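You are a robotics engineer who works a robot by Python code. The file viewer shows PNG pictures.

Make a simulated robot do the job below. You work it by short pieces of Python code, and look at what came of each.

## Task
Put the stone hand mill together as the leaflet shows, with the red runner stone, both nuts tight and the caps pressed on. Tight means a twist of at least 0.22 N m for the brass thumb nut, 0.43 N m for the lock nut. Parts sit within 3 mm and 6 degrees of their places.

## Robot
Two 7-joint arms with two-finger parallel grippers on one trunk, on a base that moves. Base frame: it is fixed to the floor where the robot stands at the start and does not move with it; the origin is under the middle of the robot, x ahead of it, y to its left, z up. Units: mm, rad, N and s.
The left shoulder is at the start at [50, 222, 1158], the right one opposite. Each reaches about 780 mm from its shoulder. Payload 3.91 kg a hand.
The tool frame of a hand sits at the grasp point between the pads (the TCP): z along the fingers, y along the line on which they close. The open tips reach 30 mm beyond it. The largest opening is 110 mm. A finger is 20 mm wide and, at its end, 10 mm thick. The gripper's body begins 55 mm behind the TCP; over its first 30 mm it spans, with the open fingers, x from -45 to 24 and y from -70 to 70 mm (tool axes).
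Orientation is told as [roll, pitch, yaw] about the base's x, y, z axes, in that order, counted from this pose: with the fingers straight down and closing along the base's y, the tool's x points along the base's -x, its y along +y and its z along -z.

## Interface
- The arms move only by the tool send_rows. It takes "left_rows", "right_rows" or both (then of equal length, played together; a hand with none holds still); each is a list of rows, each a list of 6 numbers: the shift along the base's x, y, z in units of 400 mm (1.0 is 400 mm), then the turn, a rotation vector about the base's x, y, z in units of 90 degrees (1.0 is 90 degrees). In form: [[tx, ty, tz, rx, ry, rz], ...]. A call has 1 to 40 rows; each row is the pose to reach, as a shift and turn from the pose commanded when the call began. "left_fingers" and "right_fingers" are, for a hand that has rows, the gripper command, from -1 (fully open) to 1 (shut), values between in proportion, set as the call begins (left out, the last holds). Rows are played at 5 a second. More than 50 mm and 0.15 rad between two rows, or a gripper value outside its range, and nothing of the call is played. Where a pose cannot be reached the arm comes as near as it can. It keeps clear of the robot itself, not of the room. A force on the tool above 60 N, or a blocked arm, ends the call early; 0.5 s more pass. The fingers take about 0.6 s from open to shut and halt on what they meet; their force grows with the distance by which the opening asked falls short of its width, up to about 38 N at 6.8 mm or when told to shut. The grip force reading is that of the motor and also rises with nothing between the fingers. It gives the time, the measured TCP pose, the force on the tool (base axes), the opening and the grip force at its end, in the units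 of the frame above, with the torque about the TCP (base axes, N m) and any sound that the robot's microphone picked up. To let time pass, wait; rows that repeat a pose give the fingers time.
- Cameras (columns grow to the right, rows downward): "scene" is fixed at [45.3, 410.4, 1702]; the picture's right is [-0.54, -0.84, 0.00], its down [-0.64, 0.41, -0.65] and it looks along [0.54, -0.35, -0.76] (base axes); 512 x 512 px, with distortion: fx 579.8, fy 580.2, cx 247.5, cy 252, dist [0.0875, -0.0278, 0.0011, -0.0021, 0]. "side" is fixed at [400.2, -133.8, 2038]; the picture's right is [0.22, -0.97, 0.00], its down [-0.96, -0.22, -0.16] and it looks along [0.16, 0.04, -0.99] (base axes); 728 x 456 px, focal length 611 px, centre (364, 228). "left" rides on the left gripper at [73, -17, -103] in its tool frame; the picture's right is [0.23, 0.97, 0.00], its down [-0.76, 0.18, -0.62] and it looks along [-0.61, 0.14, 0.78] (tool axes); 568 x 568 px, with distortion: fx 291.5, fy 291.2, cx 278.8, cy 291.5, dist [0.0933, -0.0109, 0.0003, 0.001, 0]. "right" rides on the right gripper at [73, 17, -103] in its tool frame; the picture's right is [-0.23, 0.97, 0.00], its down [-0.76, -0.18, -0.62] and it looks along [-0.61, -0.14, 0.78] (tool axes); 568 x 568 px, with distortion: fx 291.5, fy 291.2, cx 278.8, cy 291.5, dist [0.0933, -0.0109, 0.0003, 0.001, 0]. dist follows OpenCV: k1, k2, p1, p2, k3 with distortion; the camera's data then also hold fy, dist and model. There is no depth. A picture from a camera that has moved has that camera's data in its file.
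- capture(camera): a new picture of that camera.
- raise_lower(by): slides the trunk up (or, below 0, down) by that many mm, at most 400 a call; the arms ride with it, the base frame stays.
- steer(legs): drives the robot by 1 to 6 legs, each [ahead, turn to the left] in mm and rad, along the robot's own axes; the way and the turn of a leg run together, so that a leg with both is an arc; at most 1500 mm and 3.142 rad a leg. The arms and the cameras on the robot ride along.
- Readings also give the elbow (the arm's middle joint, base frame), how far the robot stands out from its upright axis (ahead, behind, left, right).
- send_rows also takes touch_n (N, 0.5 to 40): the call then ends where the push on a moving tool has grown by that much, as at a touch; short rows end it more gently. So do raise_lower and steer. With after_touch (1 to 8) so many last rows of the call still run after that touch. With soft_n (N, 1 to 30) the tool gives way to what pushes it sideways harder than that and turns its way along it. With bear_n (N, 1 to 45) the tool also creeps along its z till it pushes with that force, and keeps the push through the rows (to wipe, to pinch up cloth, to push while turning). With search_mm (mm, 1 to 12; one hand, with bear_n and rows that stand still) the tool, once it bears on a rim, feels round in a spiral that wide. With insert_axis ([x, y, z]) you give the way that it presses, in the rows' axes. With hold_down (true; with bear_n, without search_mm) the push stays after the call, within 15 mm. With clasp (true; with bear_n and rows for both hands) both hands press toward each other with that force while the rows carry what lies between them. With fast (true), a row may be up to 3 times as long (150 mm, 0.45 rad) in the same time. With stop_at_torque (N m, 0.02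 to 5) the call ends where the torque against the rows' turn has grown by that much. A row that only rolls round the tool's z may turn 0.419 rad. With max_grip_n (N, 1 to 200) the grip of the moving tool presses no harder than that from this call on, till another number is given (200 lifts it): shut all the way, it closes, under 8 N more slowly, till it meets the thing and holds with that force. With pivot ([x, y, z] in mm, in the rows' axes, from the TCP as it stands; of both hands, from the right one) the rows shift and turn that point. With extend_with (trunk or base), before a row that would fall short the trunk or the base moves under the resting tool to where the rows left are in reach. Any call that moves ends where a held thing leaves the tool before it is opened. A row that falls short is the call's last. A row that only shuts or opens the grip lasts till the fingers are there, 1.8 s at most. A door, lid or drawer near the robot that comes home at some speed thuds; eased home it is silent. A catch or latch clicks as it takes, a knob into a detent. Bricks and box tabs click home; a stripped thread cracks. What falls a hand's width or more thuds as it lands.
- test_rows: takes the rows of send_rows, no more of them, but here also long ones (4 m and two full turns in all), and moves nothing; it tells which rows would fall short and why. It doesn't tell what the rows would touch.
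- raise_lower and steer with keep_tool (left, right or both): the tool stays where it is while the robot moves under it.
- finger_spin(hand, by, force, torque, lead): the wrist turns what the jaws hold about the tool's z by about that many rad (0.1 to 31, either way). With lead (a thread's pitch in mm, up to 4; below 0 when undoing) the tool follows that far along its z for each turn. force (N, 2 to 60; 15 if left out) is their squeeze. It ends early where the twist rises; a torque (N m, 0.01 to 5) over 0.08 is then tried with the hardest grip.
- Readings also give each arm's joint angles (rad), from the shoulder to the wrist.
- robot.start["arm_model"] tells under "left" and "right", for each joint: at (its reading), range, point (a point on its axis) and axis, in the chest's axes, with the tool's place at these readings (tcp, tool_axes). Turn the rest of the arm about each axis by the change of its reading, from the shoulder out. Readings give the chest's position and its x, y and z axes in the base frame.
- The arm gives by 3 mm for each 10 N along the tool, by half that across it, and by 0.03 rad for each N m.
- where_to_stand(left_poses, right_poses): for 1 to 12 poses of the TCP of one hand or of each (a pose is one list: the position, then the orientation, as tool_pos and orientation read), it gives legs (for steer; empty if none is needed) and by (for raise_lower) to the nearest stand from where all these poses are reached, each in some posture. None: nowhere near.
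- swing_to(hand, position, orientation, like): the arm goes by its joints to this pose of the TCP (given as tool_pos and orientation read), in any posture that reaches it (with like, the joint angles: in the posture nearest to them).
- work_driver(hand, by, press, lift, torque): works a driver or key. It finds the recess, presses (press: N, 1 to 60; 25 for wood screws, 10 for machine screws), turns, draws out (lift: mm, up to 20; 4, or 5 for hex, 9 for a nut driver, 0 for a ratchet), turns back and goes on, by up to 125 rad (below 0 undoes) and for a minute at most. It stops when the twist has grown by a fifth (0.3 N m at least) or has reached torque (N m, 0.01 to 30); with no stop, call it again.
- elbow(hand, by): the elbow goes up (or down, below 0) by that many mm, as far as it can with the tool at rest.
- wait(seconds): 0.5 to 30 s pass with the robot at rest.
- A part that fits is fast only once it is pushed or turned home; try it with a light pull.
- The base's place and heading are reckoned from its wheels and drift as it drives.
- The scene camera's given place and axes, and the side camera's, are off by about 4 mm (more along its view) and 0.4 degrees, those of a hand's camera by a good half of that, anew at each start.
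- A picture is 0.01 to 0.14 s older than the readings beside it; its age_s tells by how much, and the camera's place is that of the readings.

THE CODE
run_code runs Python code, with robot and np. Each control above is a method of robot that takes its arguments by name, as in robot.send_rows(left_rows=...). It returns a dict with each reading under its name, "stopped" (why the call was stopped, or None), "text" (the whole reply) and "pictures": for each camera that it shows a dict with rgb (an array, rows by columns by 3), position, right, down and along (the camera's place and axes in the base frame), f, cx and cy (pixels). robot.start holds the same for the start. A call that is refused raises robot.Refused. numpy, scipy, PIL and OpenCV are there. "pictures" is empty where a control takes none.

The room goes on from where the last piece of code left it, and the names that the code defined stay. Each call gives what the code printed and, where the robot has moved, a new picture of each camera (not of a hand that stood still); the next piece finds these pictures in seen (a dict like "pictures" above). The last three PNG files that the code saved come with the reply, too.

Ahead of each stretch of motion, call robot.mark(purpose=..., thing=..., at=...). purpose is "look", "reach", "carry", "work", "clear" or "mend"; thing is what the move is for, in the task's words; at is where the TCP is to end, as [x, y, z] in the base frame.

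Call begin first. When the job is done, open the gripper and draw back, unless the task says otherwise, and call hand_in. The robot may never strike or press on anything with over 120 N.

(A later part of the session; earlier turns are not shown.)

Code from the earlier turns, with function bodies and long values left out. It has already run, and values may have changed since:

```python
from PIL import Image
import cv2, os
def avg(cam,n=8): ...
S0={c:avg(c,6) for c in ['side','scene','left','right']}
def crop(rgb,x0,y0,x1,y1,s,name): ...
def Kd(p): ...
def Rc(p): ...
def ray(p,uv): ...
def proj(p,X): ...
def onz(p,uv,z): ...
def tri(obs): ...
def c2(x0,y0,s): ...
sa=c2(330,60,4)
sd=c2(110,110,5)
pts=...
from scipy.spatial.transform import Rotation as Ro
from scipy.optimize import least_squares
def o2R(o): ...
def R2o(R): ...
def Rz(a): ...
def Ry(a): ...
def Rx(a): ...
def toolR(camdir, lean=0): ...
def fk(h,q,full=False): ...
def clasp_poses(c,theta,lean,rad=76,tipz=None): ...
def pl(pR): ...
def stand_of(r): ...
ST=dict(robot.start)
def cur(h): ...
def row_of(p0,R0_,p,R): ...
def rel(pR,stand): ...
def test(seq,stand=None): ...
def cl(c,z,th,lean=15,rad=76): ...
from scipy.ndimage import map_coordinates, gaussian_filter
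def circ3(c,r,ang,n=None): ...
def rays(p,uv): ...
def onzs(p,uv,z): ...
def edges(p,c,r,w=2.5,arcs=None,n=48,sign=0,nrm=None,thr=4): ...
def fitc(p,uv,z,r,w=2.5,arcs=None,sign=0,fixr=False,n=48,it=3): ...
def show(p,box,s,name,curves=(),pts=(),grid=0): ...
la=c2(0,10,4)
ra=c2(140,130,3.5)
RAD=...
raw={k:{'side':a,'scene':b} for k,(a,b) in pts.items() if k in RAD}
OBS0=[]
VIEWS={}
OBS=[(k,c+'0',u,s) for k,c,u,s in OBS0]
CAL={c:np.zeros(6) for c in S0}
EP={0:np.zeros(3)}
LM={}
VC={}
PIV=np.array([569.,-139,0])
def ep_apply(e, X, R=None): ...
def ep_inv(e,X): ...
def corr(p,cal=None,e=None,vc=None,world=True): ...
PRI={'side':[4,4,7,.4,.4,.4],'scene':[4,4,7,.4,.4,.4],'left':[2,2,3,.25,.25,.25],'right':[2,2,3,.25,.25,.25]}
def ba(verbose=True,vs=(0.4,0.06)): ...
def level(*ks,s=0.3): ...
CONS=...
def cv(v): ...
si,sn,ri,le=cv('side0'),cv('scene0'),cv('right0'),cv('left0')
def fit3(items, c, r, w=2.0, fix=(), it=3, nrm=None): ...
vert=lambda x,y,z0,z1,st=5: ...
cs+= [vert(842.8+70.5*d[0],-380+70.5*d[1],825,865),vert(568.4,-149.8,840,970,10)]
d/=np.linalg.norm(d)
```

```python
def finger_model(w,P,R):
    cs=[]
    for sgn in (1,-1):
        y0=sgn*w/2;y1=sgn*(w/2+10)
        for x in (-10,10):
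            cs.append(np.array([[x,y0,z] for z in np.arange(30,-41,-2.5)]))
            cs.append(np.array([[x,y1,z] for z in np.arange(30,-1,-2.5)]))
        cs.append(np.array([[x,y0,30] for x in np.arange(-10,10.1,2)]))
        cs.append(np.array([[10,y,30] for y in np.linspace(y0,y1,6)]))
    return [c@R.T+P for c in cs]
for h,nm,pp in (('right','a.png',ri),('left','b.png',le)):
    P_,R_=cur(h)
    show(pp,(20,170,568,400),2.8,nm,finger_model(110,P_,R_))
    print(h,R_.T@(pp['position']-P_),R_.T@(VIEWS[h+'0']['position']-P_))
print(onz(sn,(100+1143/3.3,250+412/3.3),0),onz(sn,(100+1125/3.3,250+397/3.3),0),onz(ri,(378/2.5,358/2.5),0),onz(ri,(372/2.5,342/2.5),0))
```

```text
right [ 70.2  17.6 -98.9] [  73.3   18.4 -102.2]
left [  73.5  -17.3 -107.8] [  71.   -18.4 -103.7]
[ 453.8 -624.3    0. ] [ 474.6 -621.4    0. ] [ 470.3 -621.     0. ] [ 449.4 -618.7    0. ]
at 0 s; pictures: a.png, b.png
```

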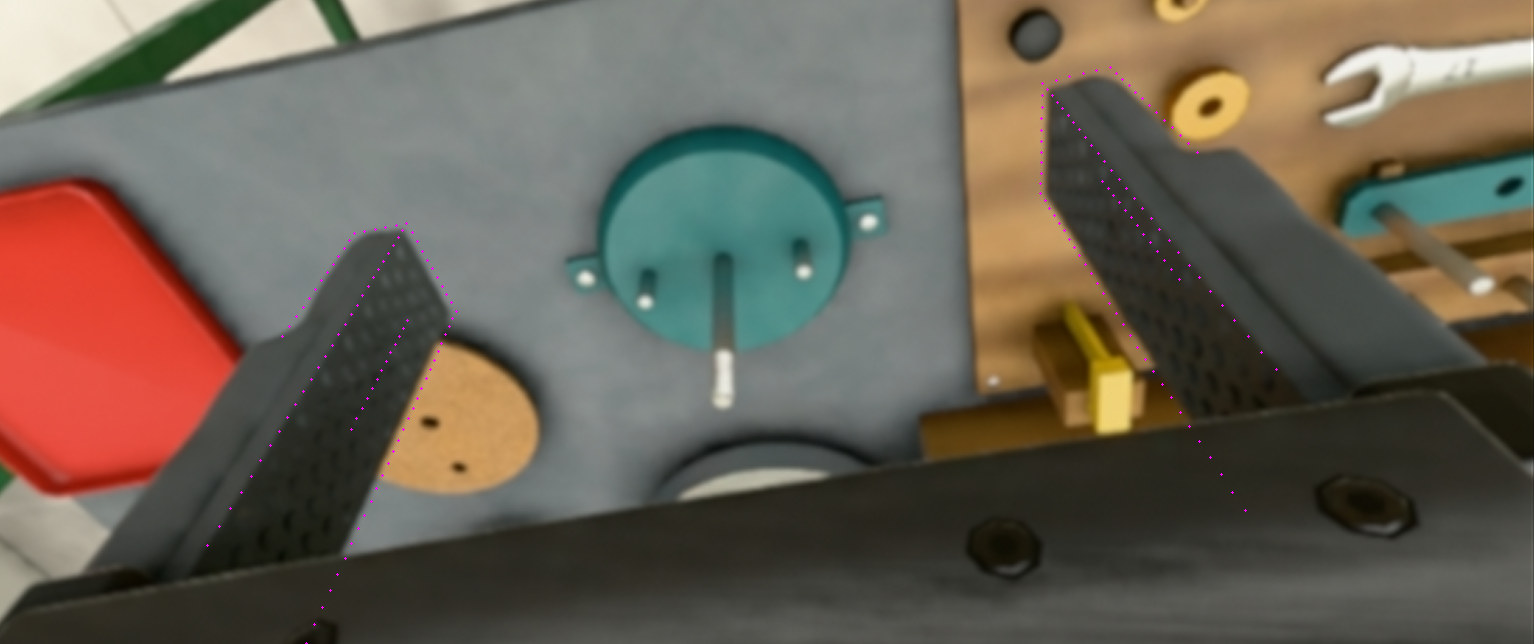

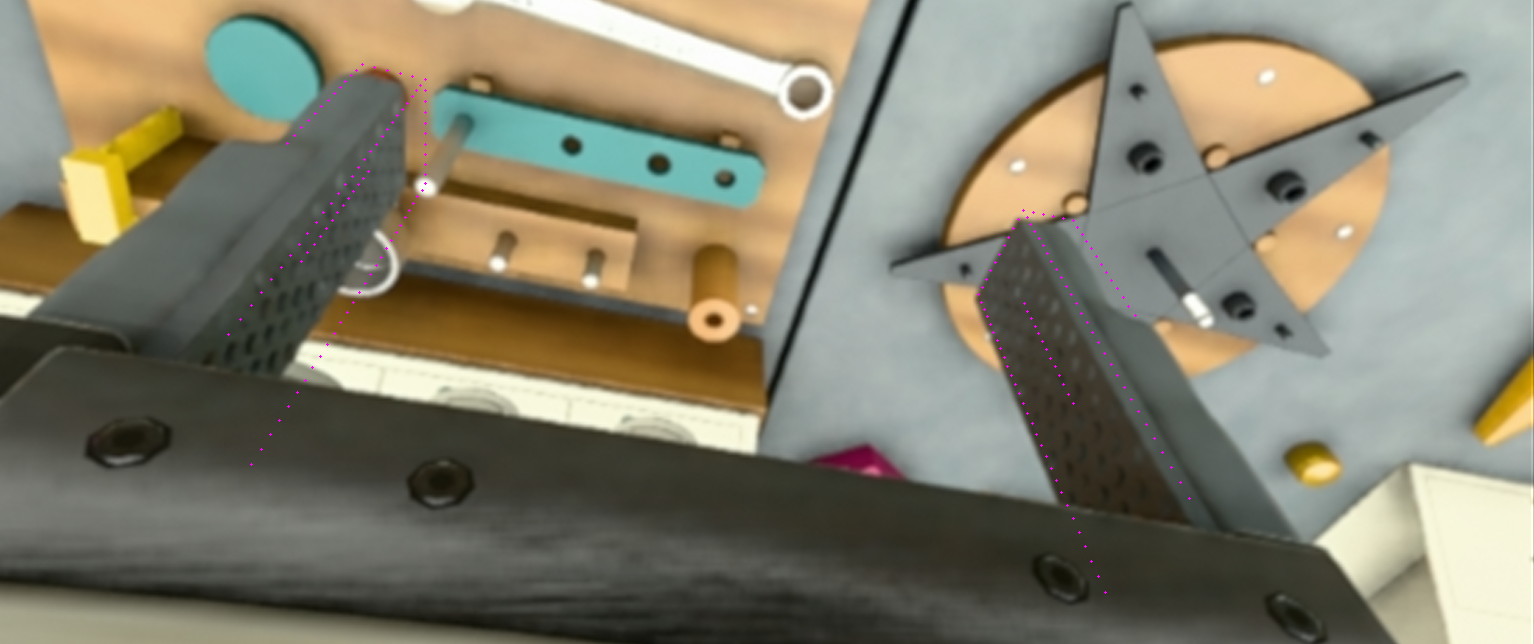

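```python
from scipy.spatial.transform import Slerp
LOG=[];CMD={h:cur(h) for h in('left','right')};EPOCH=0
MOUNT={'left':np.array([73,-17,-103.]),'right':np.array([73,17,-103.])}
def upd(r):
    for k,v in r.items():
        if k!='pictures': ST[k]=v
    LOG.append(({k:v for k,v in r.items() if k!='pictures'},dict(CMD)))
    return r
def brief(r,hs=('left','right')):
    print('t',r.get('t'),'stopped:',r.get('stopped'))
    known=('tool_pos','orientation','ft_force','ft_torque','opening','gripper_force','joint angles','elbow')
    for h in hs:
        if h+'_tool_pos' in r: print(' ',h,r[h+'_tool_pos'],r[h+'_orientation'],'F',r[h+'_ft_force'],'T',r[h+'_ft_torque'],'open',r[h+'_opening'],r[h+'_gripper_force'],'q',r[h+'_joint angles'])
    for k,v in r.items():
        if k in('pictures','text','t','stopped','chest axes','stands out','trunk travel left (down, up)','robot x, y, heading','chest position') or any(k==h+'_'+a for h in('left','right') for a in known): continue
        print(' ',k,':',v)
def angR(A,B): return np.linalg.norm(Ro.from_matrix(A@B.T).as_rotvec())
def mkpath(ways,step=40,astep=0.13,blend=0.5,ease=True,start=None,minn=2):
    # ways: list of dicts hand->(p,R); returns dict hand->list of poses
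    hs=list(ways[0]);W=[{h:(start or CMD)[h] for h in hs}]+[{h:(np.array(w[h][0],float),w[h][1]) for h in hs} for w in ways]
    L=[max(max(np.linalg.norm(b[h][0]-a[h][0])/step,angR(a[h][1],b[h][1])/astep) for h in hs)+1e-6 for a,b in zip(W,W[1:])]
    S=np.r_[0,np.cumsum(L)];T=S[-1]
    n=max(minn,int(np.ceil(T+(1.5 if ease else 0))))
    v=np.ones(n)
    if ease and n>=3:
        v[0]=0.55;v[-1]=0.4
        if n>=5: v[-2]=0.8
    s=np.cumsum(v)/v.sum()*T;out={}
    for h in hs:
        Pp=np.array([w[h][0] for w in W]);sl_=Slerp(S,Ro.from_matrix([w[h][1] for w in W]))
        f=lambda u:np.array([np.interp(u,S,Pp[:,k]) for k in range(3)])
        o=[]
        for u in s:
            u=min(u,T);b=min(blend,u,T-u)
            o.append((np.mean([f(u+d) for d in np.linspace(-b,b,9)],0),sl_([u]).as_matrix()[0]))
        out[h]=o
    return out
def op(w): return float(np.clip(1-w/55.,-1,1))
def send(paths,fingers=None,show_=True,**kw):
    n=len(next(iter(paths.values())));r=None
    for i in range(0,n,40):
        a={}
        for h,o in paths.items():
            a[h+'_rows']=[row_of(*CMD[h],*q) for q in o[i:i+40]]
            if fingers and h in fingers and i==0: a[h+'_fingers']=fingers[h]
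        r=robot.send_rows(**a,**kw)
        for h,o in paths.items():
            if r['stopped'] or any(k in kw for k in('bear_n','soft_n')): CMD[h]=(np.array(r[h+'_tool_pos'],float),o2R(r[h+'_orientation']) if ('stop_at_torque' in kw or 'soft_n' in kw) else o[min(i+39,n-1)][1])
            else: CMD[h]=o[min(i+39,n-1)]
        upd(r)
        if r['stopped']: break
    if show_: brief(r,list(paths))
    return r
def go(ways,fingers=None,step=40,astep=0.13,blend=0.5,ease=True,minn=2,**kw):
    return send(mkpath(ways,step,astep,blend,ease,minn=minn),fingers,**kw)
def tst(ways):
    a={h+'_rows':[row_of(*CMD[h],*w[h]) for w in ways] for h in ways[0]}
    return robot.test_rows(**a)['text']
MILL=np.array([568.4,-149.8]);BED=np.array([842.9,-380.2]);RUN=np.array([843.1,-565.4]);CORK=np.array([648.4,-370.3]);PAN=np.array([823.3,-170.4])
def dirv(a): return np.array([np.cos(np.radians(a)),np.sin(np.radians(a)),0])
def rimpose(c,a,z): return (np.array([c[0],c[1],z])+98.3*dirv(a),toolR(a+90))
B=(195,-340,15);A=(299,-326,0)
print(test([{'left':rimpose(PAN,190,z)} for z in(960,873,1010)]+[{'left':rimpose(MILL,100,z)} for z in(1010,877,960)],B)['text'])
print(test([cl(CORK,900,-15,rad=100),cl(CORK,830,-15),cl(CORK,980,-15),cl(MILL,980,30),cl(MILL,980,75),cl(MILL,850,75),cl(MILL,900,75,rad=100)],B)['text'])
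print(test([cl(BED,920,-15,rad=100),cl(BED,845,-15),cl(BED,980,-15)],A)['text'])
print(test([cl(RUN,920,22,rad=100),cl(RUN,845,22),cl(RUN,980,22)],A)['text'])
```

```text
every row is in reach
every row is in reach
every row is in reach
every row is in reach
at 0 s; pictures: scene, side
```

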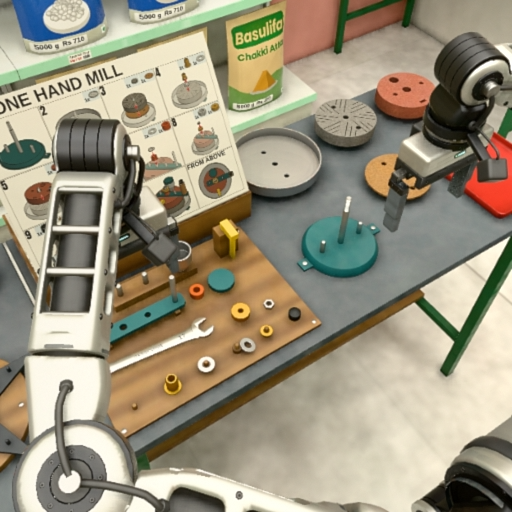

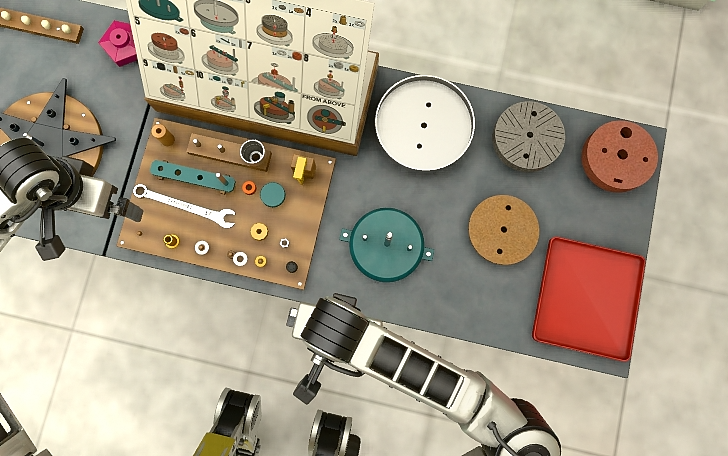

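```python
robot.mark(purpose='reach',thing='pan',at=[726,-187,873])
a=np.arctan2(-340,192)
r=upd(robot.steer(legs=[[0,float(a)],[390,0],[0,float(np.radians(15)-a)]]))
print(r['text'])
```

```text
t: 8.7
left_tool_pos: [599.8, 54.3, 1137.4]
left_orientation: [-0.002, 0.001, 0.242]
left_ft_force: [0.0, 0.3, 0.0]
left_ft_torque: [-0.06, -0.01, -0.01]
left_opening: 110.1
left_gripper_force: 0.2
left_joint angles: [1.854, 0.838, -1.433, 1.391, -1.436, 1.944, -2.55]
left_elbow: [342.8, 127.3, 1220.5]
right_tool_pos: [601.5, -362.0, 1137.4]
right_orientation: [-0.001, 0.0, 0.242]
right_ft_force: [1.1, -0.6, 0.4]
right_ft_torque: [-0.02, 0.01, 0.03]
right_opening: 109.9
right_gripper_force: 0.0
right_joint angles: [1.815, 0.555, -1.293, 1.792, -1.264, 1.911, -1.822]
right_elbow: [578.2, -631.8, 1223.9]
trunk travel left (down, up): [-400.0, 82.0]
robot x, y, heading: [198.0, -350.0, 0.242]
stands out: [535.0, 293.0, 495.0, 427.0]
chest position: [197.4, -350.7, 1158.8]
chest axes: [[0.9712, 0.2382, 0.0], [-0.2382, 0.9712, -0.0001], [-0.0001, 0.0001, 1.0]]
at 9 s; pictures: scene, right, left, side
```

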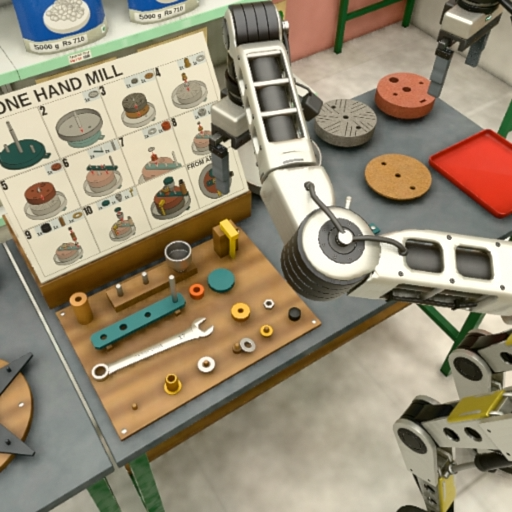

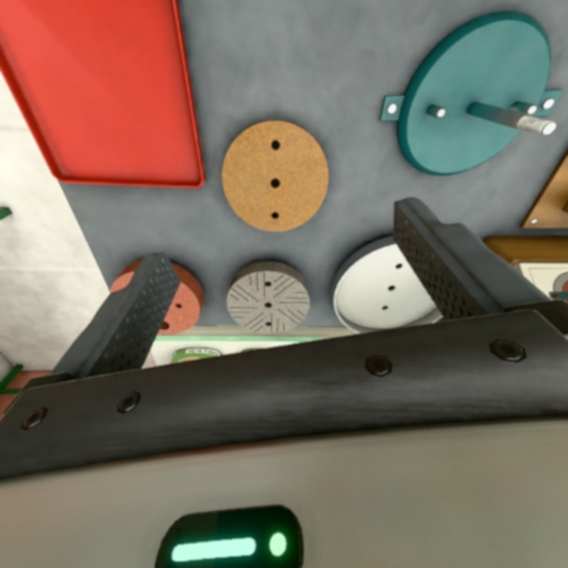

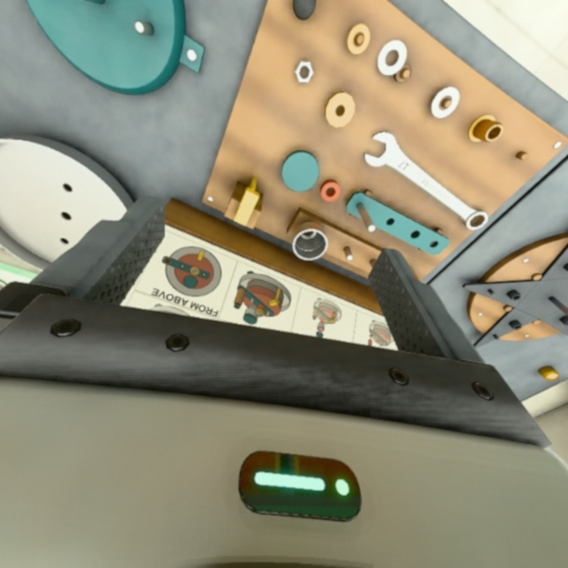

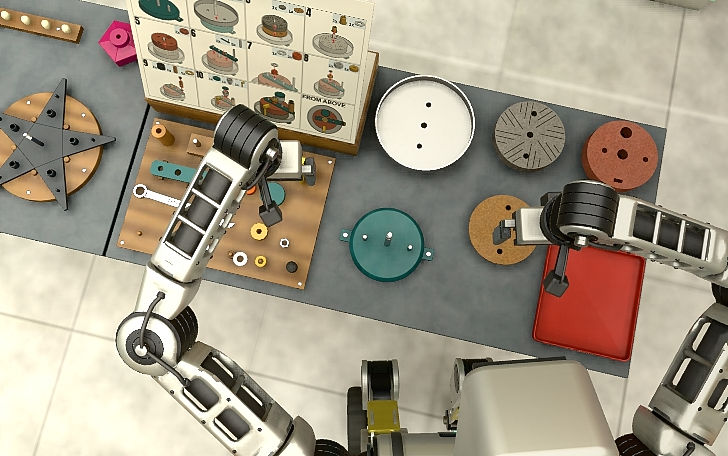

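```python
EPOCH=1;EP[1]=np.zeros(3)
def snap(cam,name=None,n=4):
    p=avg(cam,n);p['cam']=cam;p['epoch']=EPOCH if cam in('left','right') else 0
    if cam in('left','right'):
        p['tcp']=np.array(ST[cam+'_tool_pos']);p['ori']=np.array(ST[cam+'_orientation']);p['cmd']=CMD[cam];p['open']=ST[cam+'_opening']
    if name: VIEWS[name]=p
    return p
for c in('left','right','side','scene'): snap(c,c+'1',6)
for h in('left','right'):
    P_,R_=cur(h);p=VIEWS[h+'1'];print(h,R_.T@(p['position']-P_),p['position'],(R_.T@Rc(p).T).round(4).tolist())
RAD.update(cork_near=5.3)
LM['cork_near']=LM['cork_c']-[45,0,0]
def addobs(v,keys,w=3,off=(0,0),tol=4,sig=0.2):
    p=cv(v);got=[]
    for k in keys:
        u=proj(p,LM[k])+off
        if not(4<u[0]<p['rgb'].shape[1]-4 and 4<u[1]<p['rgb'].shape[0]-4): continue
        f=fitc(p,u,LM[k][2],RAD[k],w=w)
        if f is None or abs(f['r']-RAD[k])>max(1.2,0.12*RAD[k]) or f['rms']>0.35 or np.linalg.norm(f['uv']-u)>tol: print('skip',k,None if f is None else (round(f['r'],1),round(f['rms'],2)));continue
        OBS[:]=[o for o in OBS if not(o[0]==k and o[1]==v)]+[(k,v,f['uv'],sig)];got.append(k)
    print(v,got)
show(cv('left1'),(0,0,568,370),2.5,'a.png',pts=list(LM.values()));show(cv('right1'),(0,0,568,370),2.5,'b.png',pts=list(LM.values()))
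p=VIEWS['scene1']
Hm=cv2.getPerspectiveTransform(np.float32([[-32,118],[204,52],[246,190],[44,281]]),np.float32([[20,20],[1580,20],[1580,1180],[20,1180]]))
Image.fromarray(cv2.warpPerspective(p['rgb'],Hm,(1600,1200),flags=cv2.INTER_LANCZOS4)).save('c.png')
```

```text
left [  72.   -18.3 -103.9] [ 534.3   19.5 1241.4] [[0.2258, -0.7614, -0.6077], [0.9742, 0.1757, 0.1418], [-0.0012, -0.624, 0.7814]]
right [  72.7   18.4 -104.5] [ 526.5 -361.5 1241.9] [[-0.2282, -0.7607, -0.6077], [0.9736, -0.1784, -0.1423], [-0.0002, -0.6241, 0.7813]]
at 9 s; pictures: a.png, b.png, c.png
```

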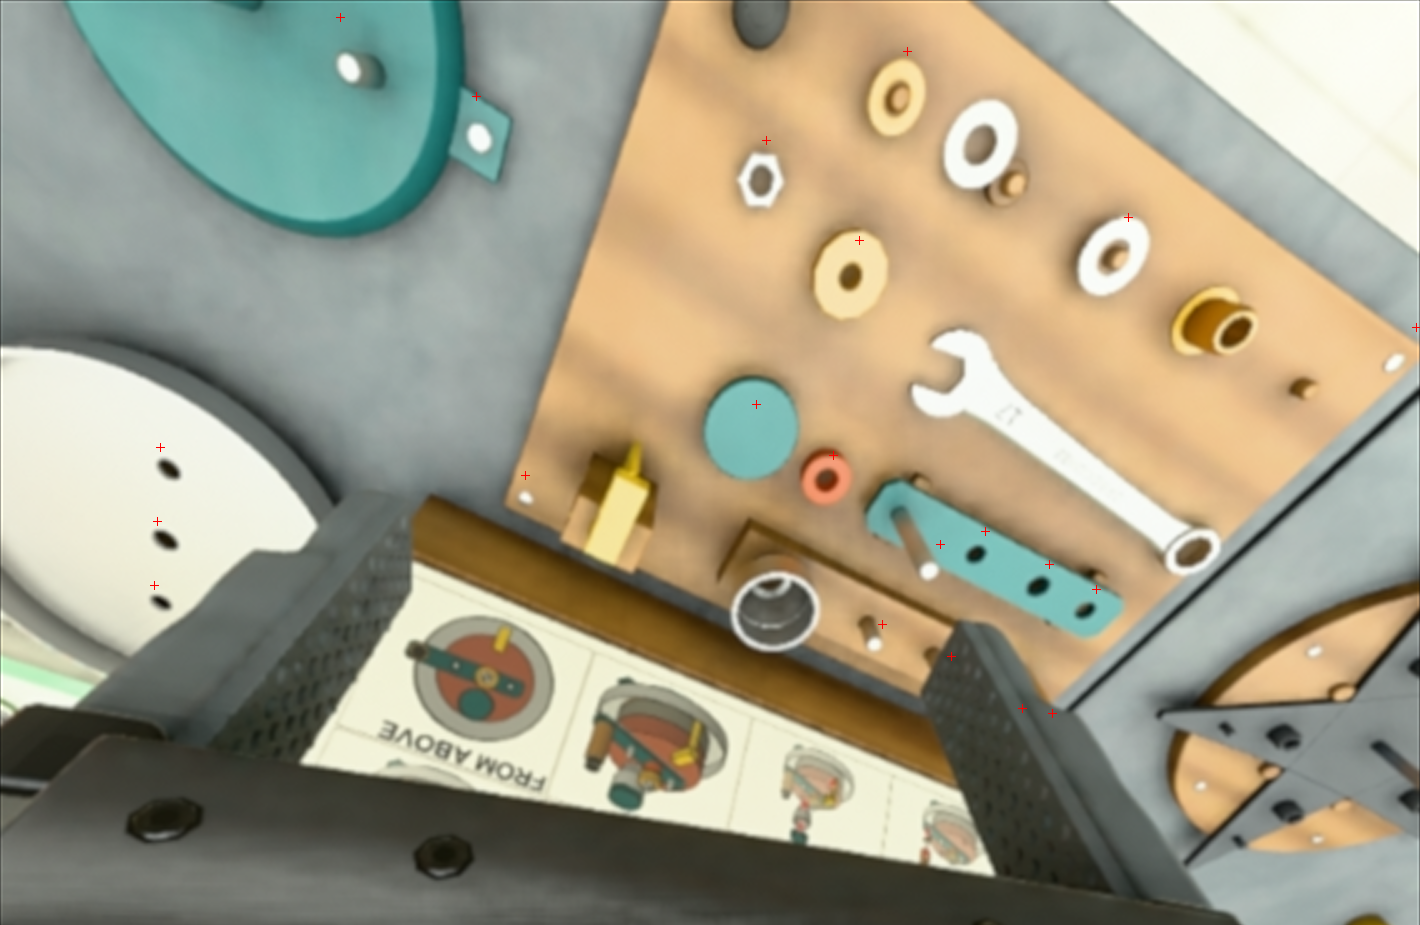

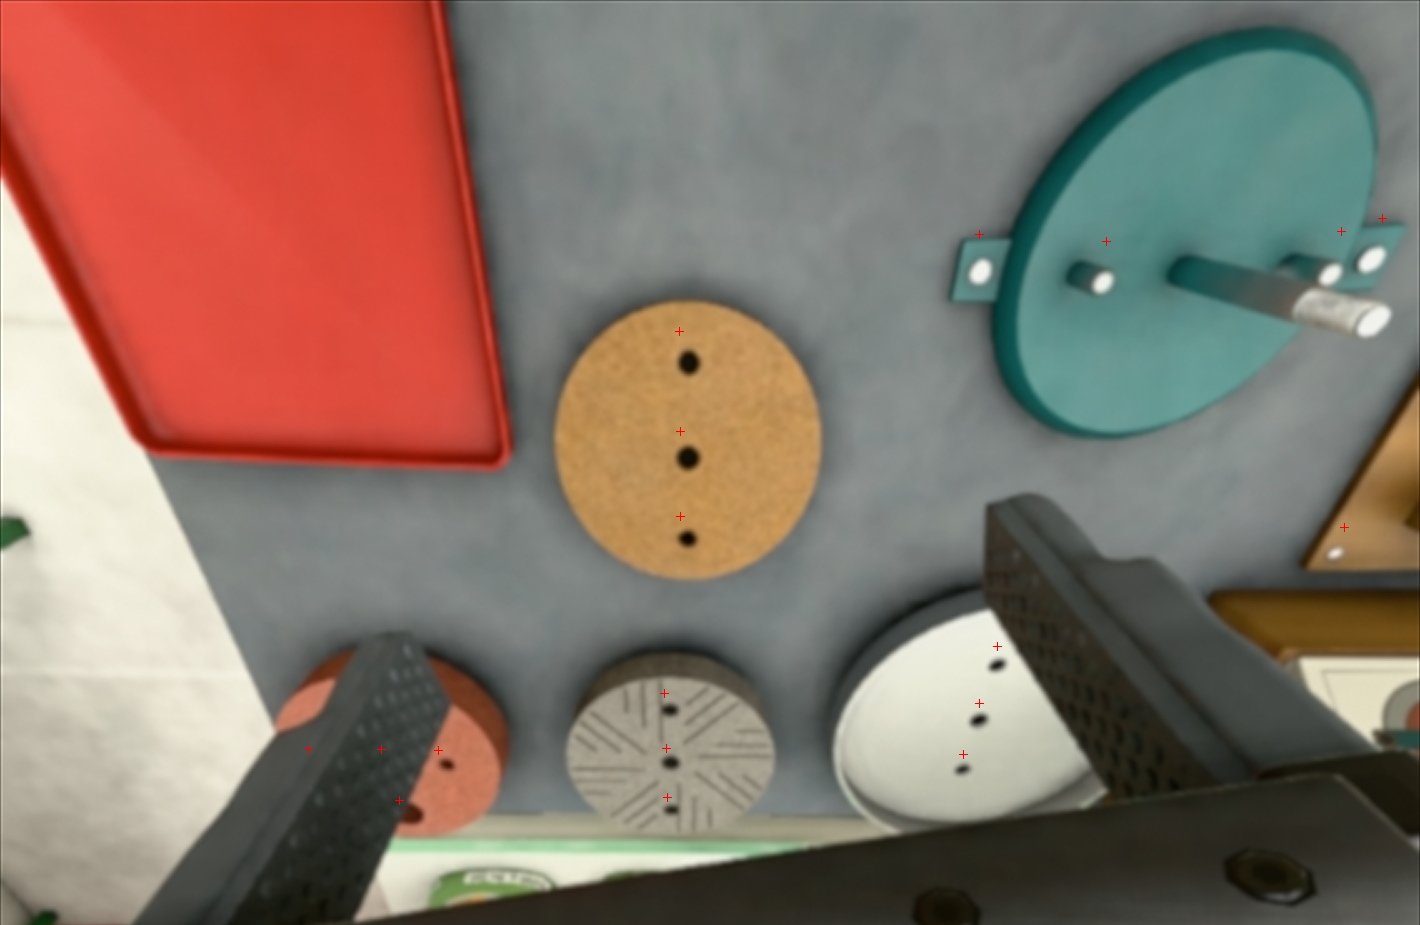

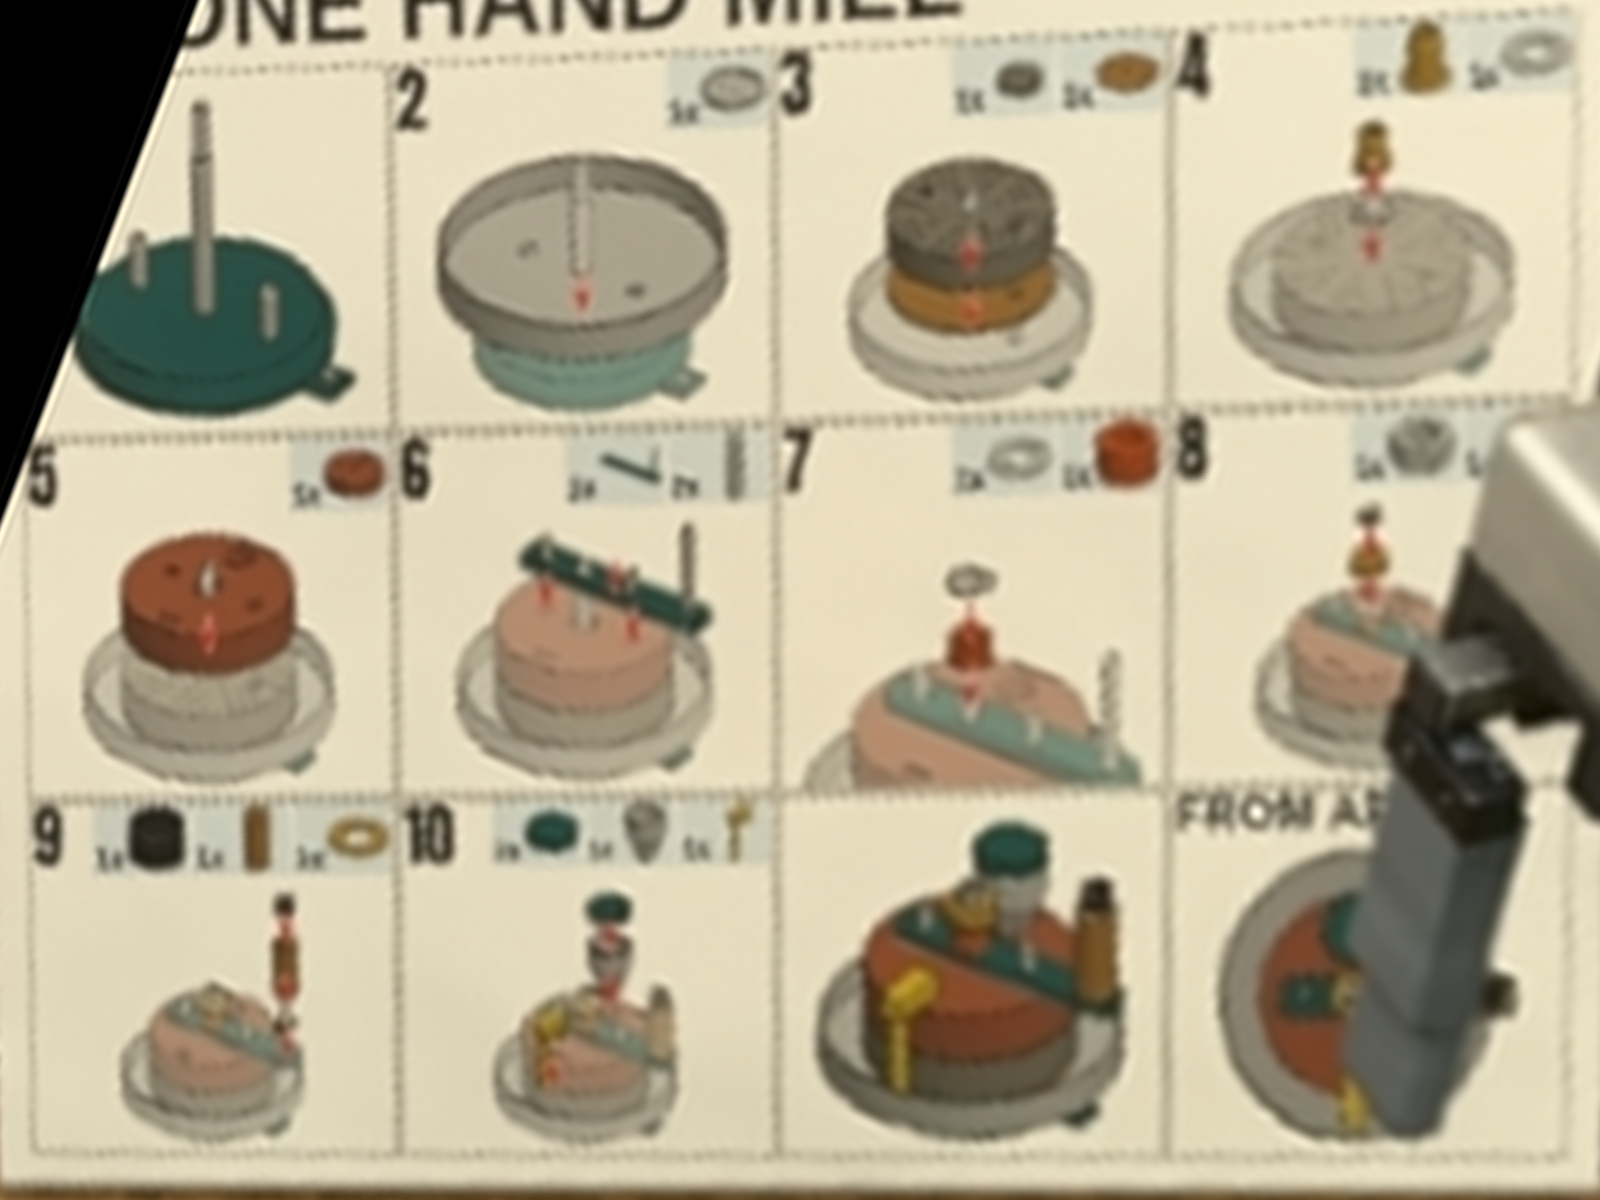

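```python
def init_epoch(e,items):
    f=lambda x:np.concatenate([proj(corr(VIEWS[v],e=x),LM[k])-u for v,k,u in items])
    s=least_squares(f,EP[e]);EP[e]=s.x;print('epoch',s.x,np.abs(s.fun).max())
t=c2(0,0,2.5)
init_epoch(1,[('left1','pinL',t(349,67)),('left1','thumb',t(850,276)),('left1','barh2',t(1038,586)),('right1','cork_c',t(688,458)),('right1','scrR',t(980,271)),('right1','pan_c',t(979,719))])
addobs('left1',['pinL','scrL','pan_near','pan_c','pan_far','board_scr2','board_scr3','hexnut','thumb','lid','orange','wash1','brasswash','axletop','barh1','barh2','barh3','pin2'])
addobs('right1',['pinL','pinR','scrL','scrR','cork_c','cork_near','cork_far','bed_c','bed_near','bed_far','pan_c','pan_near','pan_far','run_L','board_scr2'])
addobs('side0',['cork_near']);addobs('scene1',['cork_near','cork_c','cork_far','barh1','handle','board_scr4'])
LM['sp_top']=np.array([568.4,-149.8,960]);RAD['sp_top']=4.6
addobs('right1',['sp_top']);addobs('side0',['sp_top'],w=1.5)
CONS.append(level('cork_c','cork_near'))
ba()
for k in LM: print(k,LM[k])
```

```text
epoch [-12.7  -4.1  -0. ] 1.2450014686859276
left1 ['pinL', 'scrL', 'pan_near', 'pan_c', 'pan_far', 'board_scr2', 'board_scr3', 'hexnut', 'thumb', 'lid', 'orange', 'wash1', 'brasswash', 'axletop', 'barh1', 'barh2', 'barh3', 'pin2']
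skip pan_c (np.float64(4.7), 0.1)
right1 ['pinL', 'pinR', 'scrL', 'scrR', 'cork_c', 'cork_near', 'cork_far', 'bed_c', 'bed_near', 'bed_far', 'pan_near', 'pan_far', 'run_L', 'board_scr2']
side0 ['cork_near']
scene1 ['cork_near', 'cork_c', 'cork_far', 'barh1', 'handle', 'board_scr4']
right1 ['sp_top']
side0 ['sp_top']
side0 35 rms 0.07 max 0.27 sp_top []
scene0 28 rms 0.06 max 0.15 pin2 []
right0 12 rms 0.06 max 0.18 axletop [0.0, 0.2, 0.3, -0.03, -0.02, 0.03]
left0 13 rms 0.06 max 0.21 board_scr4 [0.2, -0.2, -0.25, 0.04, 0.02, 0.04]
left1 18 rms 0.05 max 0.12 pin2 [-0.12, 0.23, 0.17, -0.04, -0.03, -0.04]
right1 15 rms 0.05 max 0.11 pinL [-0.01, -0.21, -0.23, 0.03, 0.02, -0.03]
scene1 6 rms 0.06 max 0.10 board_scr4 []
side [2.15, -1.93, 0.73, -0.26, 0.28, -0.14]
scene [3.04, 1.22, 7.65, -0.42, 0.39, 0.07]
left [1.88, 0.79, -4.73, -0.06, -0.18, 0.01]
right [-0.32, -0.22, 3.79, 0.03, -0.03, 0.02]
epoch 1 [-13.53, -3.62, 0.23]
axletop [612.4 189.  917.9]
barh1 [612.8 324.3 848.5]
barh2 [612.6 288.4 848.5]
barh3 [612.6 242.6 848.5]
bed_c [ 841.2 -379.3  866.8]
bed_far [ 886.2 -379.   866.7]
bed_near [ 796.4 -379.5  866.9]
board_scr [452.8   0.1 830.4]
board_scr2 [706.5  -0.3 830.4]
board_scr3 [453.  363.6 830.3]
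board_scr4 [706.7 363.2 830.4]
brasswash [478.   84.6 840.7]
cork_c [ 647.1 -369.3  842.4]
cork_far [ 692.  -369.4  842.4]
handle [677.4 333.2 888.2]
hexnut [523.8  48.3 838.4]
lid [612.4  94.3 845. ]
orange [615.8 143.8 844.5]
pan_c [ 821.5 -170.   840.9]
pan_far [ 866.4 -170.2  840.8]
pan_near [ 776.7 -170.   840.9]
pin1 [677.2 263.4 873.8]
pin2 [677.3 213.7 873.7]
pinL [ 567.4 -104.8  867.5]
pinR [ 567.4 -194.6  867.5]
run_L [ 841.3 -527.8  871. ]
run_R [ 841.3 -609.7  870.9]
run_c [ 841.3 -563.8  870.9]
run_feed [ 887.  -563.8  870.9]
scrL [567.5 -65.  830.7]
scrR [ 567.4 -234.6  830.7]
thumb [534.2 101.6 845.1]
wash1 [478.1 204.  840.8]
cork_near [ 602.2 -369.3  842.4]
sp_top [ 567.5 -149.4  959.9]
at 9 s; pictures: none, as the robot has not moved
```

```python
RMN={'left':np.array([[0.2258,-0.7614,-0.6077],[0.9742,0.1757,0.1418],[-0.0012,-0.624,0.7814]])}
# nominal mount rotation from the symmetric pair
al=np.array([-0.6077,0.1420,0.7814]);al/=np.linalg.norm(al);rg=np.array([al[1],-al[0],0]);rg/=np.linalg.norm(rg)
RMN={'left':np.c_[rg,np.cross(al,rg),al]};M_=np.diag([1,-1.,1]);RMN['right']=M_@RMN['left']@np.diag([-1.,1,1])
print(RMN['left'].round(4).tolist(),RMN['right'].round(4).tolist())
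def toolcam(p,pos,rot=None):
    h=p['cam'];R=RMN[h]@Ro.from_rotvec(np.radians(CAL[h][3:] if rot is None else rot)).as_matrix()
    q=dict(p);q['position']=np.array(pos,float);q['right'],q['down'],q['along']=R.T;return q
def line_edges(p,A,B,n=14,w=5):
    X=np.linspace(A,B,n);a=proj(p,X);t=a[-1]-a[0];t/=np.linalg.norm(t);nn=np.array([t[1],-t[0]])
    s=np.arange(-w,w+.01,0.1);U=a[:,None,:]+nn*s[None,:,None]
    I=np.stack([map_coordinates(p['rgb'][...,k].astype(float),[U[...,1],U[...,0]],order=1,mode='nearest') for k in range(3)],-1)
    g=np.linalg.norm(I[:,14:]-I[:,:-14],axis=2);sm=s[7:-7];out=[]
    for i in range(n):
        j=g[i].argmax()
        if g[i,j]<18 or j<3 or j>len(sm)-4: continue
        m=(g[i]>0.7*g[i,j])&(np.abs(sm-sm[j])<2);ww=g[i][m]-0.7*g[i,j]
        out.append(a[i]+nn*(ww*sm[m]).sum()/ww.sum())
    return np.array(out)
def finger_lines(w):
    L=[]
    for s in(1,-1):
        y=s*w/2
        L+=[((-10,y,25),(-10,y,-15)),((-7,y,30),(7,y,30)),((10,y+s*1.5,30),(10,y+s*6,30))]
    return [(np.array(a,float),np.array(b,float)) for a,b in L]
MT={}
ims=[]
for h in('left','right'):
    pos=MOUNT[h].copy()
    for it in range(3):
        E=[]
        for v in(h+'0',h+'1'):
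            q=toolcam(VIEWS[v],pos)
            for A_,B_ in finger_lines(110):
                e=line_edges(q,A_,B_,w=8 if it==0 else 4)
                if len(e): E.append((A_,B_,rays(q,e),e))
        def f(x):
            o=[]
            for A_,B_,v,e in E:
                n=np.cross(A_-x,B_-x);n/=np.linalg.norm(n);o.append(v@n*291)
            return np.concatenate(o)
        s=least_squares(f,pos,loss='cauchy',f_scale=0.5);pos=s.x
    MT[h]=pos;print(h,pos,'cam-frame offset',RMN[h].T@(pos-MOUNT[h]),'med',np.median(np.abs(s.fun)).round(2),CAL[h][:3])
    i=0
    for A_,B_,v,e in E: print('  ',A_,B_,len(e),s.fun[i:i+len(e)].mean().round(2));i+=len(e)
    q=toolcam(VIEWS[h+'1'],pos)
    fm=finger_model(110,np.zeros(3),np.eye(3))
    ims.append(np.hstack([show(q,b,6,None,fm) for b in(((90,180,200,290),(345,225,455,335)) if h=='left' else ((100,235,210,345),(370,180,480,290)))]))
Image.fromarray(np.vstack(ims)).save('a.png')
```

```text
[[0.2275, -0.7609, -0.6077], [0.9738, 0.1778, 0.142], [0.0, -0.6241, 0.7814]] [[-0.2275, -0.7609, -0.6077], [0.9738, -0.1778, -0.142], [0.0, -0.6241, 0.7814]]
left [  72.7  -14.7 -103.9] cam-frame offset [ 2.2  1.2 -0.2] med 0.24 [ 1.9  0.8 -4.7]
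   [-10.  55.  25.] [-10.  55. -15.] 14 -0.17
   [-7. 55. 30.] [ 7. 55. 30.] 13 -0.41
   [10.  56.5 30. ] [10. 61. 30.] 14 0.79
   [-10. -55.  25.] [-10. -55. -15.] 13 0.08
   [ -7. -55.  30.] [  7. -55.  30.] 14 0.33
   [ 10.  -56.5  30. ] [ 10. -61.  30.] 14 1.06
   [-10.  55.  25.] [-10.  55. -15.] 11 -0.11
   [-7. 55. 30.] [ 7. 55. 30.] 14 -0.19
   [10.  56.5 30. ] [10. 61. 30.] 14 1.14
   [-10. -55.  25.] [-10. -55. -15.] 14 0.23
   [ -7. -55.  30.] [  7. -55.  30.] 14 0.33
   [ 10.  -56.5  30. ] [ 10. -61.  30.] 9 -0.59
right [  72.5   16.2 -101.1] cam-frame offset [-0.7 -0.6  1.9] med 0.24 [-0.3 -0.2  3.8]
   [-10.  55.  25.] [-10.  55. -15.] 14 -0.13
   [-7. 55. 30.] [ 7. 55. 30.] 14 -0.21
   [10.  56.5 30. ] [10. 61. 30.] 14 -0.02
   [-10. -55.  25.] [-10. -55. -15.] 2 0.46
   [ 10.  -56.5  30. ] [ 10. -61.  30.] 8 -0.62
   [-10.  55.  25.] [-10.  55. -15.] 14 -0.28
   [-7. 55. 30.] [ 7. 55. 30.] 12 -0.19
   [10.  56.5 30. ] [10. 61. 30.] 14 -0.01
   [-10. -55.  25.] [-10. -55. -15.] 2 0.59
   [ -7. -55.  30.] [  7. -55.  30.] 8 -0.68
   [ 10.  -56.5  30. ] [ 10. -61.  30.] 7 -0.28
at 9 s; pictures: a.png
```

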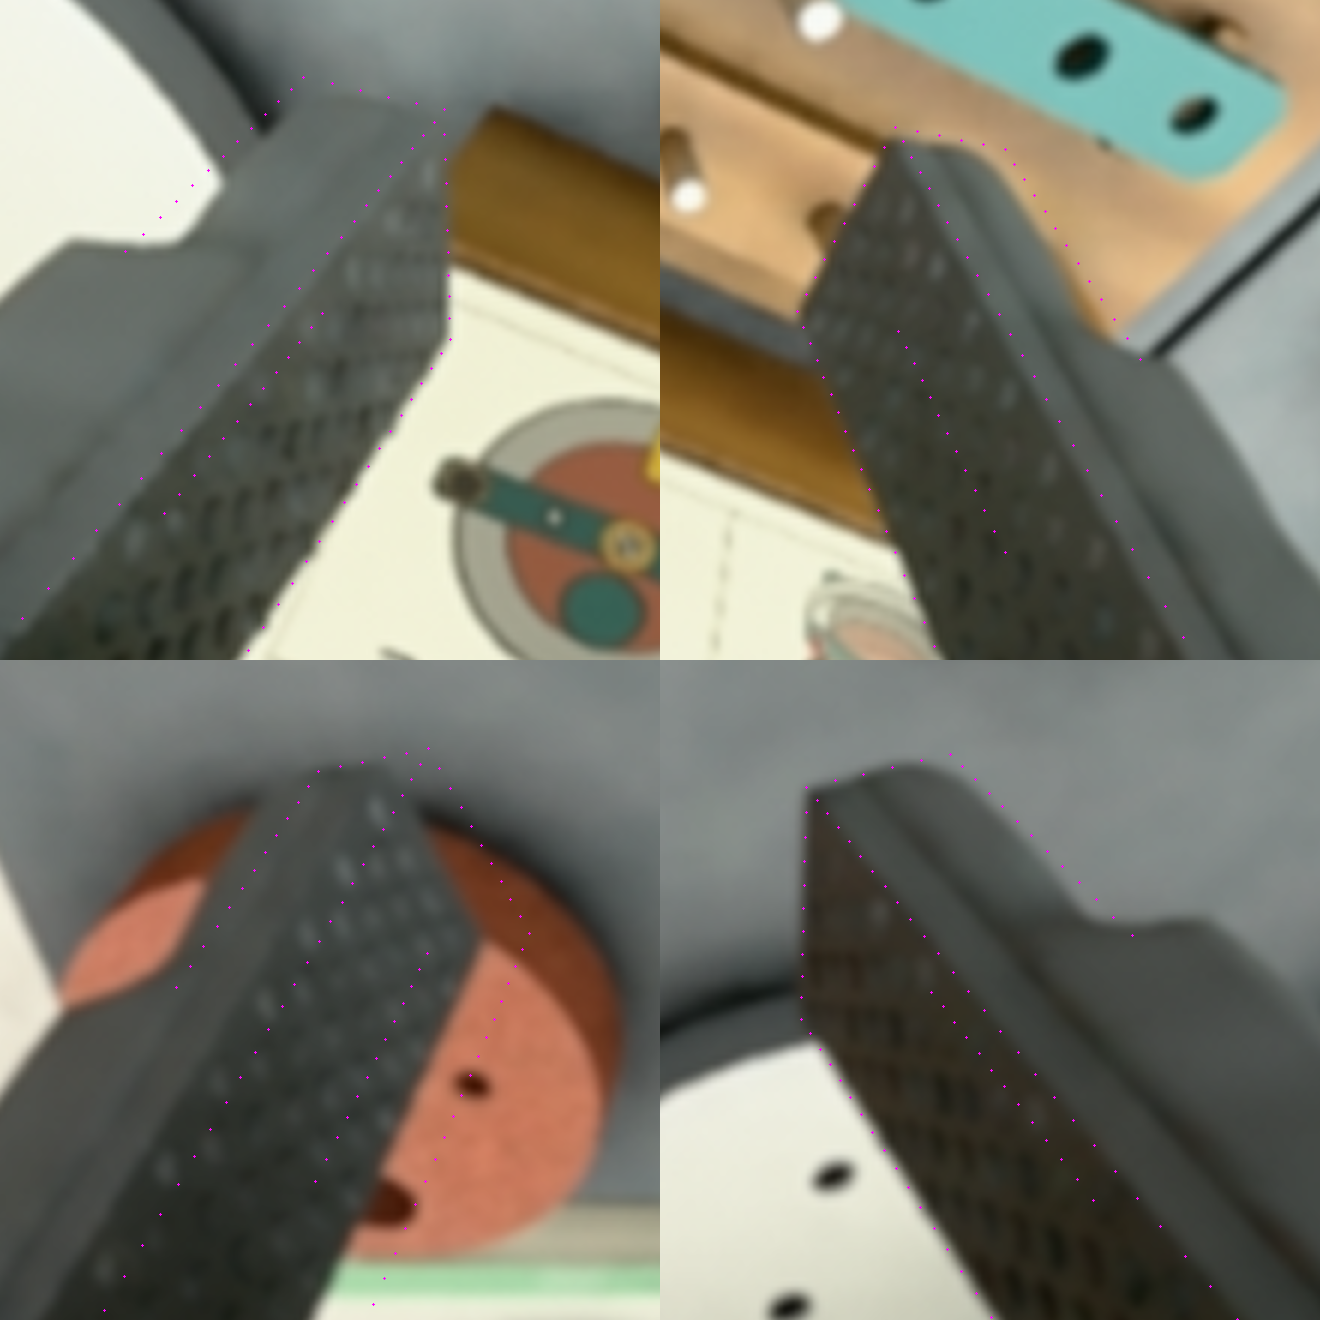

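```python
def fit_mount(h,views,pos,w0=5):
    for it in range(3):
        E=[]
        for p in views:
            q=toolcam(p,pos)
            for A_,B_ in finger_lines(p.get('open',110) if p.get('open',110)<109 else 110):
                e=line_edges(q,A_,B_,w=w0 if it==0 else 3)
                if len(e): E.append((A_,B_,rays(q,e),e))
        def f(x):
            o=[]
            for A_,B_,v,e in E:
                n=np.cross(A_-x,B_-x);n/=np.linalg.norm(n);o.append(v@n*291)
            return np.concatenate(o)
        s=least_squares(f,pos,loss='cauchy',f_scale=0.5);pos=s.x
    i=0;o=[]
    for A_,B_,v,e in E: o.append((len(e),float(s.fun[i:i+len(e)].mean().round(2))));i+=len(e)
    print(h,pos,'cam-frame offset',RMN[h].T@(pos-MOUNT[h]),o)
    return pos
MT['right']=fit_mount('right',[VIEWS['right0'],VIEWS['right1']],MOUNT['right']+RMN['right']@[0,0,7])
q=toolcam(VIEWS['right1'],MT['right']);fm=finger_model(110,np.zeros(3),np.eye(3))
Image.fromarray(np.hstack([show(q,b,6,None,fm) for b in((100,235,210,345),(370,180,480,290))])).save('a.png')
```

```text
right [ 69.8  17.6 -96. ] cam-frame offset [ 1.3 -2.   7.3] [(13, -0.52), (14, -0.31), (14, 0.38), (14, 0.67), (14, 0.18), (14, -0.34), (14, -0.69), (12, -0.28), (14, 0.39), (14, 0.69), (10, 0.45), (14, -0.11)]
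at 9 s; pictures: a.png
```

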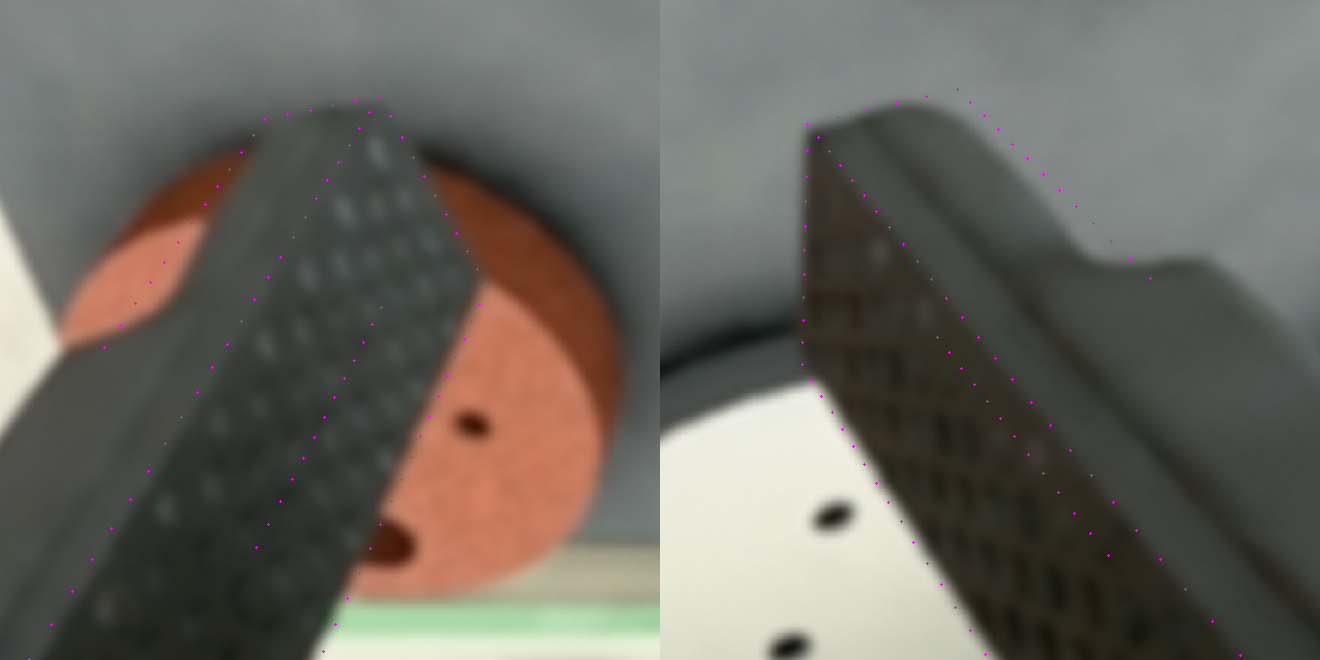

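```python
def w2r(pR):
    e=EP[EPOCH];return ep_inv(e,pR[0]),Rz(-e[2])@pR[1]
def r2w(pR): return ep_apply(EP[EPOCH],pR[0],pR[1])
def camtcp(p):
    h=p['cam'];R=Rc(p).T@RMN[h].T;return np.array(p['position'])-R@MOUNT[h],R
for h in('left','right'): CMD[h]=camtcp(VIEWS[h+'1']);print(h,CMD[h][0],R2o(CMD[h][1]).round(4).tolist())
def refresh():
    global MILL,BED,RUN,CORK,PAN
    MILL=(LM['pinL'][:2]+LM['pinR'][:2])/2;BED=LM['bed_c'][:2].copy();RUN=LM['run_c'][:2].copy();CORK=LM['cork_c'][:2].copy();PAN=LM['pan_c'][:2].copy()
refresh()
tg=w2r(rimpose(PAN,190,922));mid=w2r((rimpose(PAN,190,985)[0]+[-12,15,0],toolR(275)))
print(tst([{'left':mid},{'left':tg},{'left':w2r(rimpose(PAN,190,873))}]))
robot.mark(purpose='reach',thing='pan',at=w2r(rimpose(PAN,190,873))[0].tolist())
r=go([{'left':mid},{'left':tg}],{'left':op(32)})
```

```text
left [ 601.    53.3 1138.3] [-0.0008, 0.0014, 0.2402]
right [ 601.5 -360.6 1138.9] [-0.0009, -0.0001, 0.2413]
every row is in reach
t 12.1 stopped: None
  left [735.7, -184.3, 920.3] [-0.002, 0.001, 1.743] F [-0.1, 0.0, 0.9] T [-0.02, 0.04, 0.0] open 31.8 0.0 q [1.562, 0.073, -1.756, 0.876, -1.459, 1.422, -0.843]
  left joints allow a turn about the tool's z of : [2.094, -3.84]
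at 12 s; pictures: scene, left, side
```

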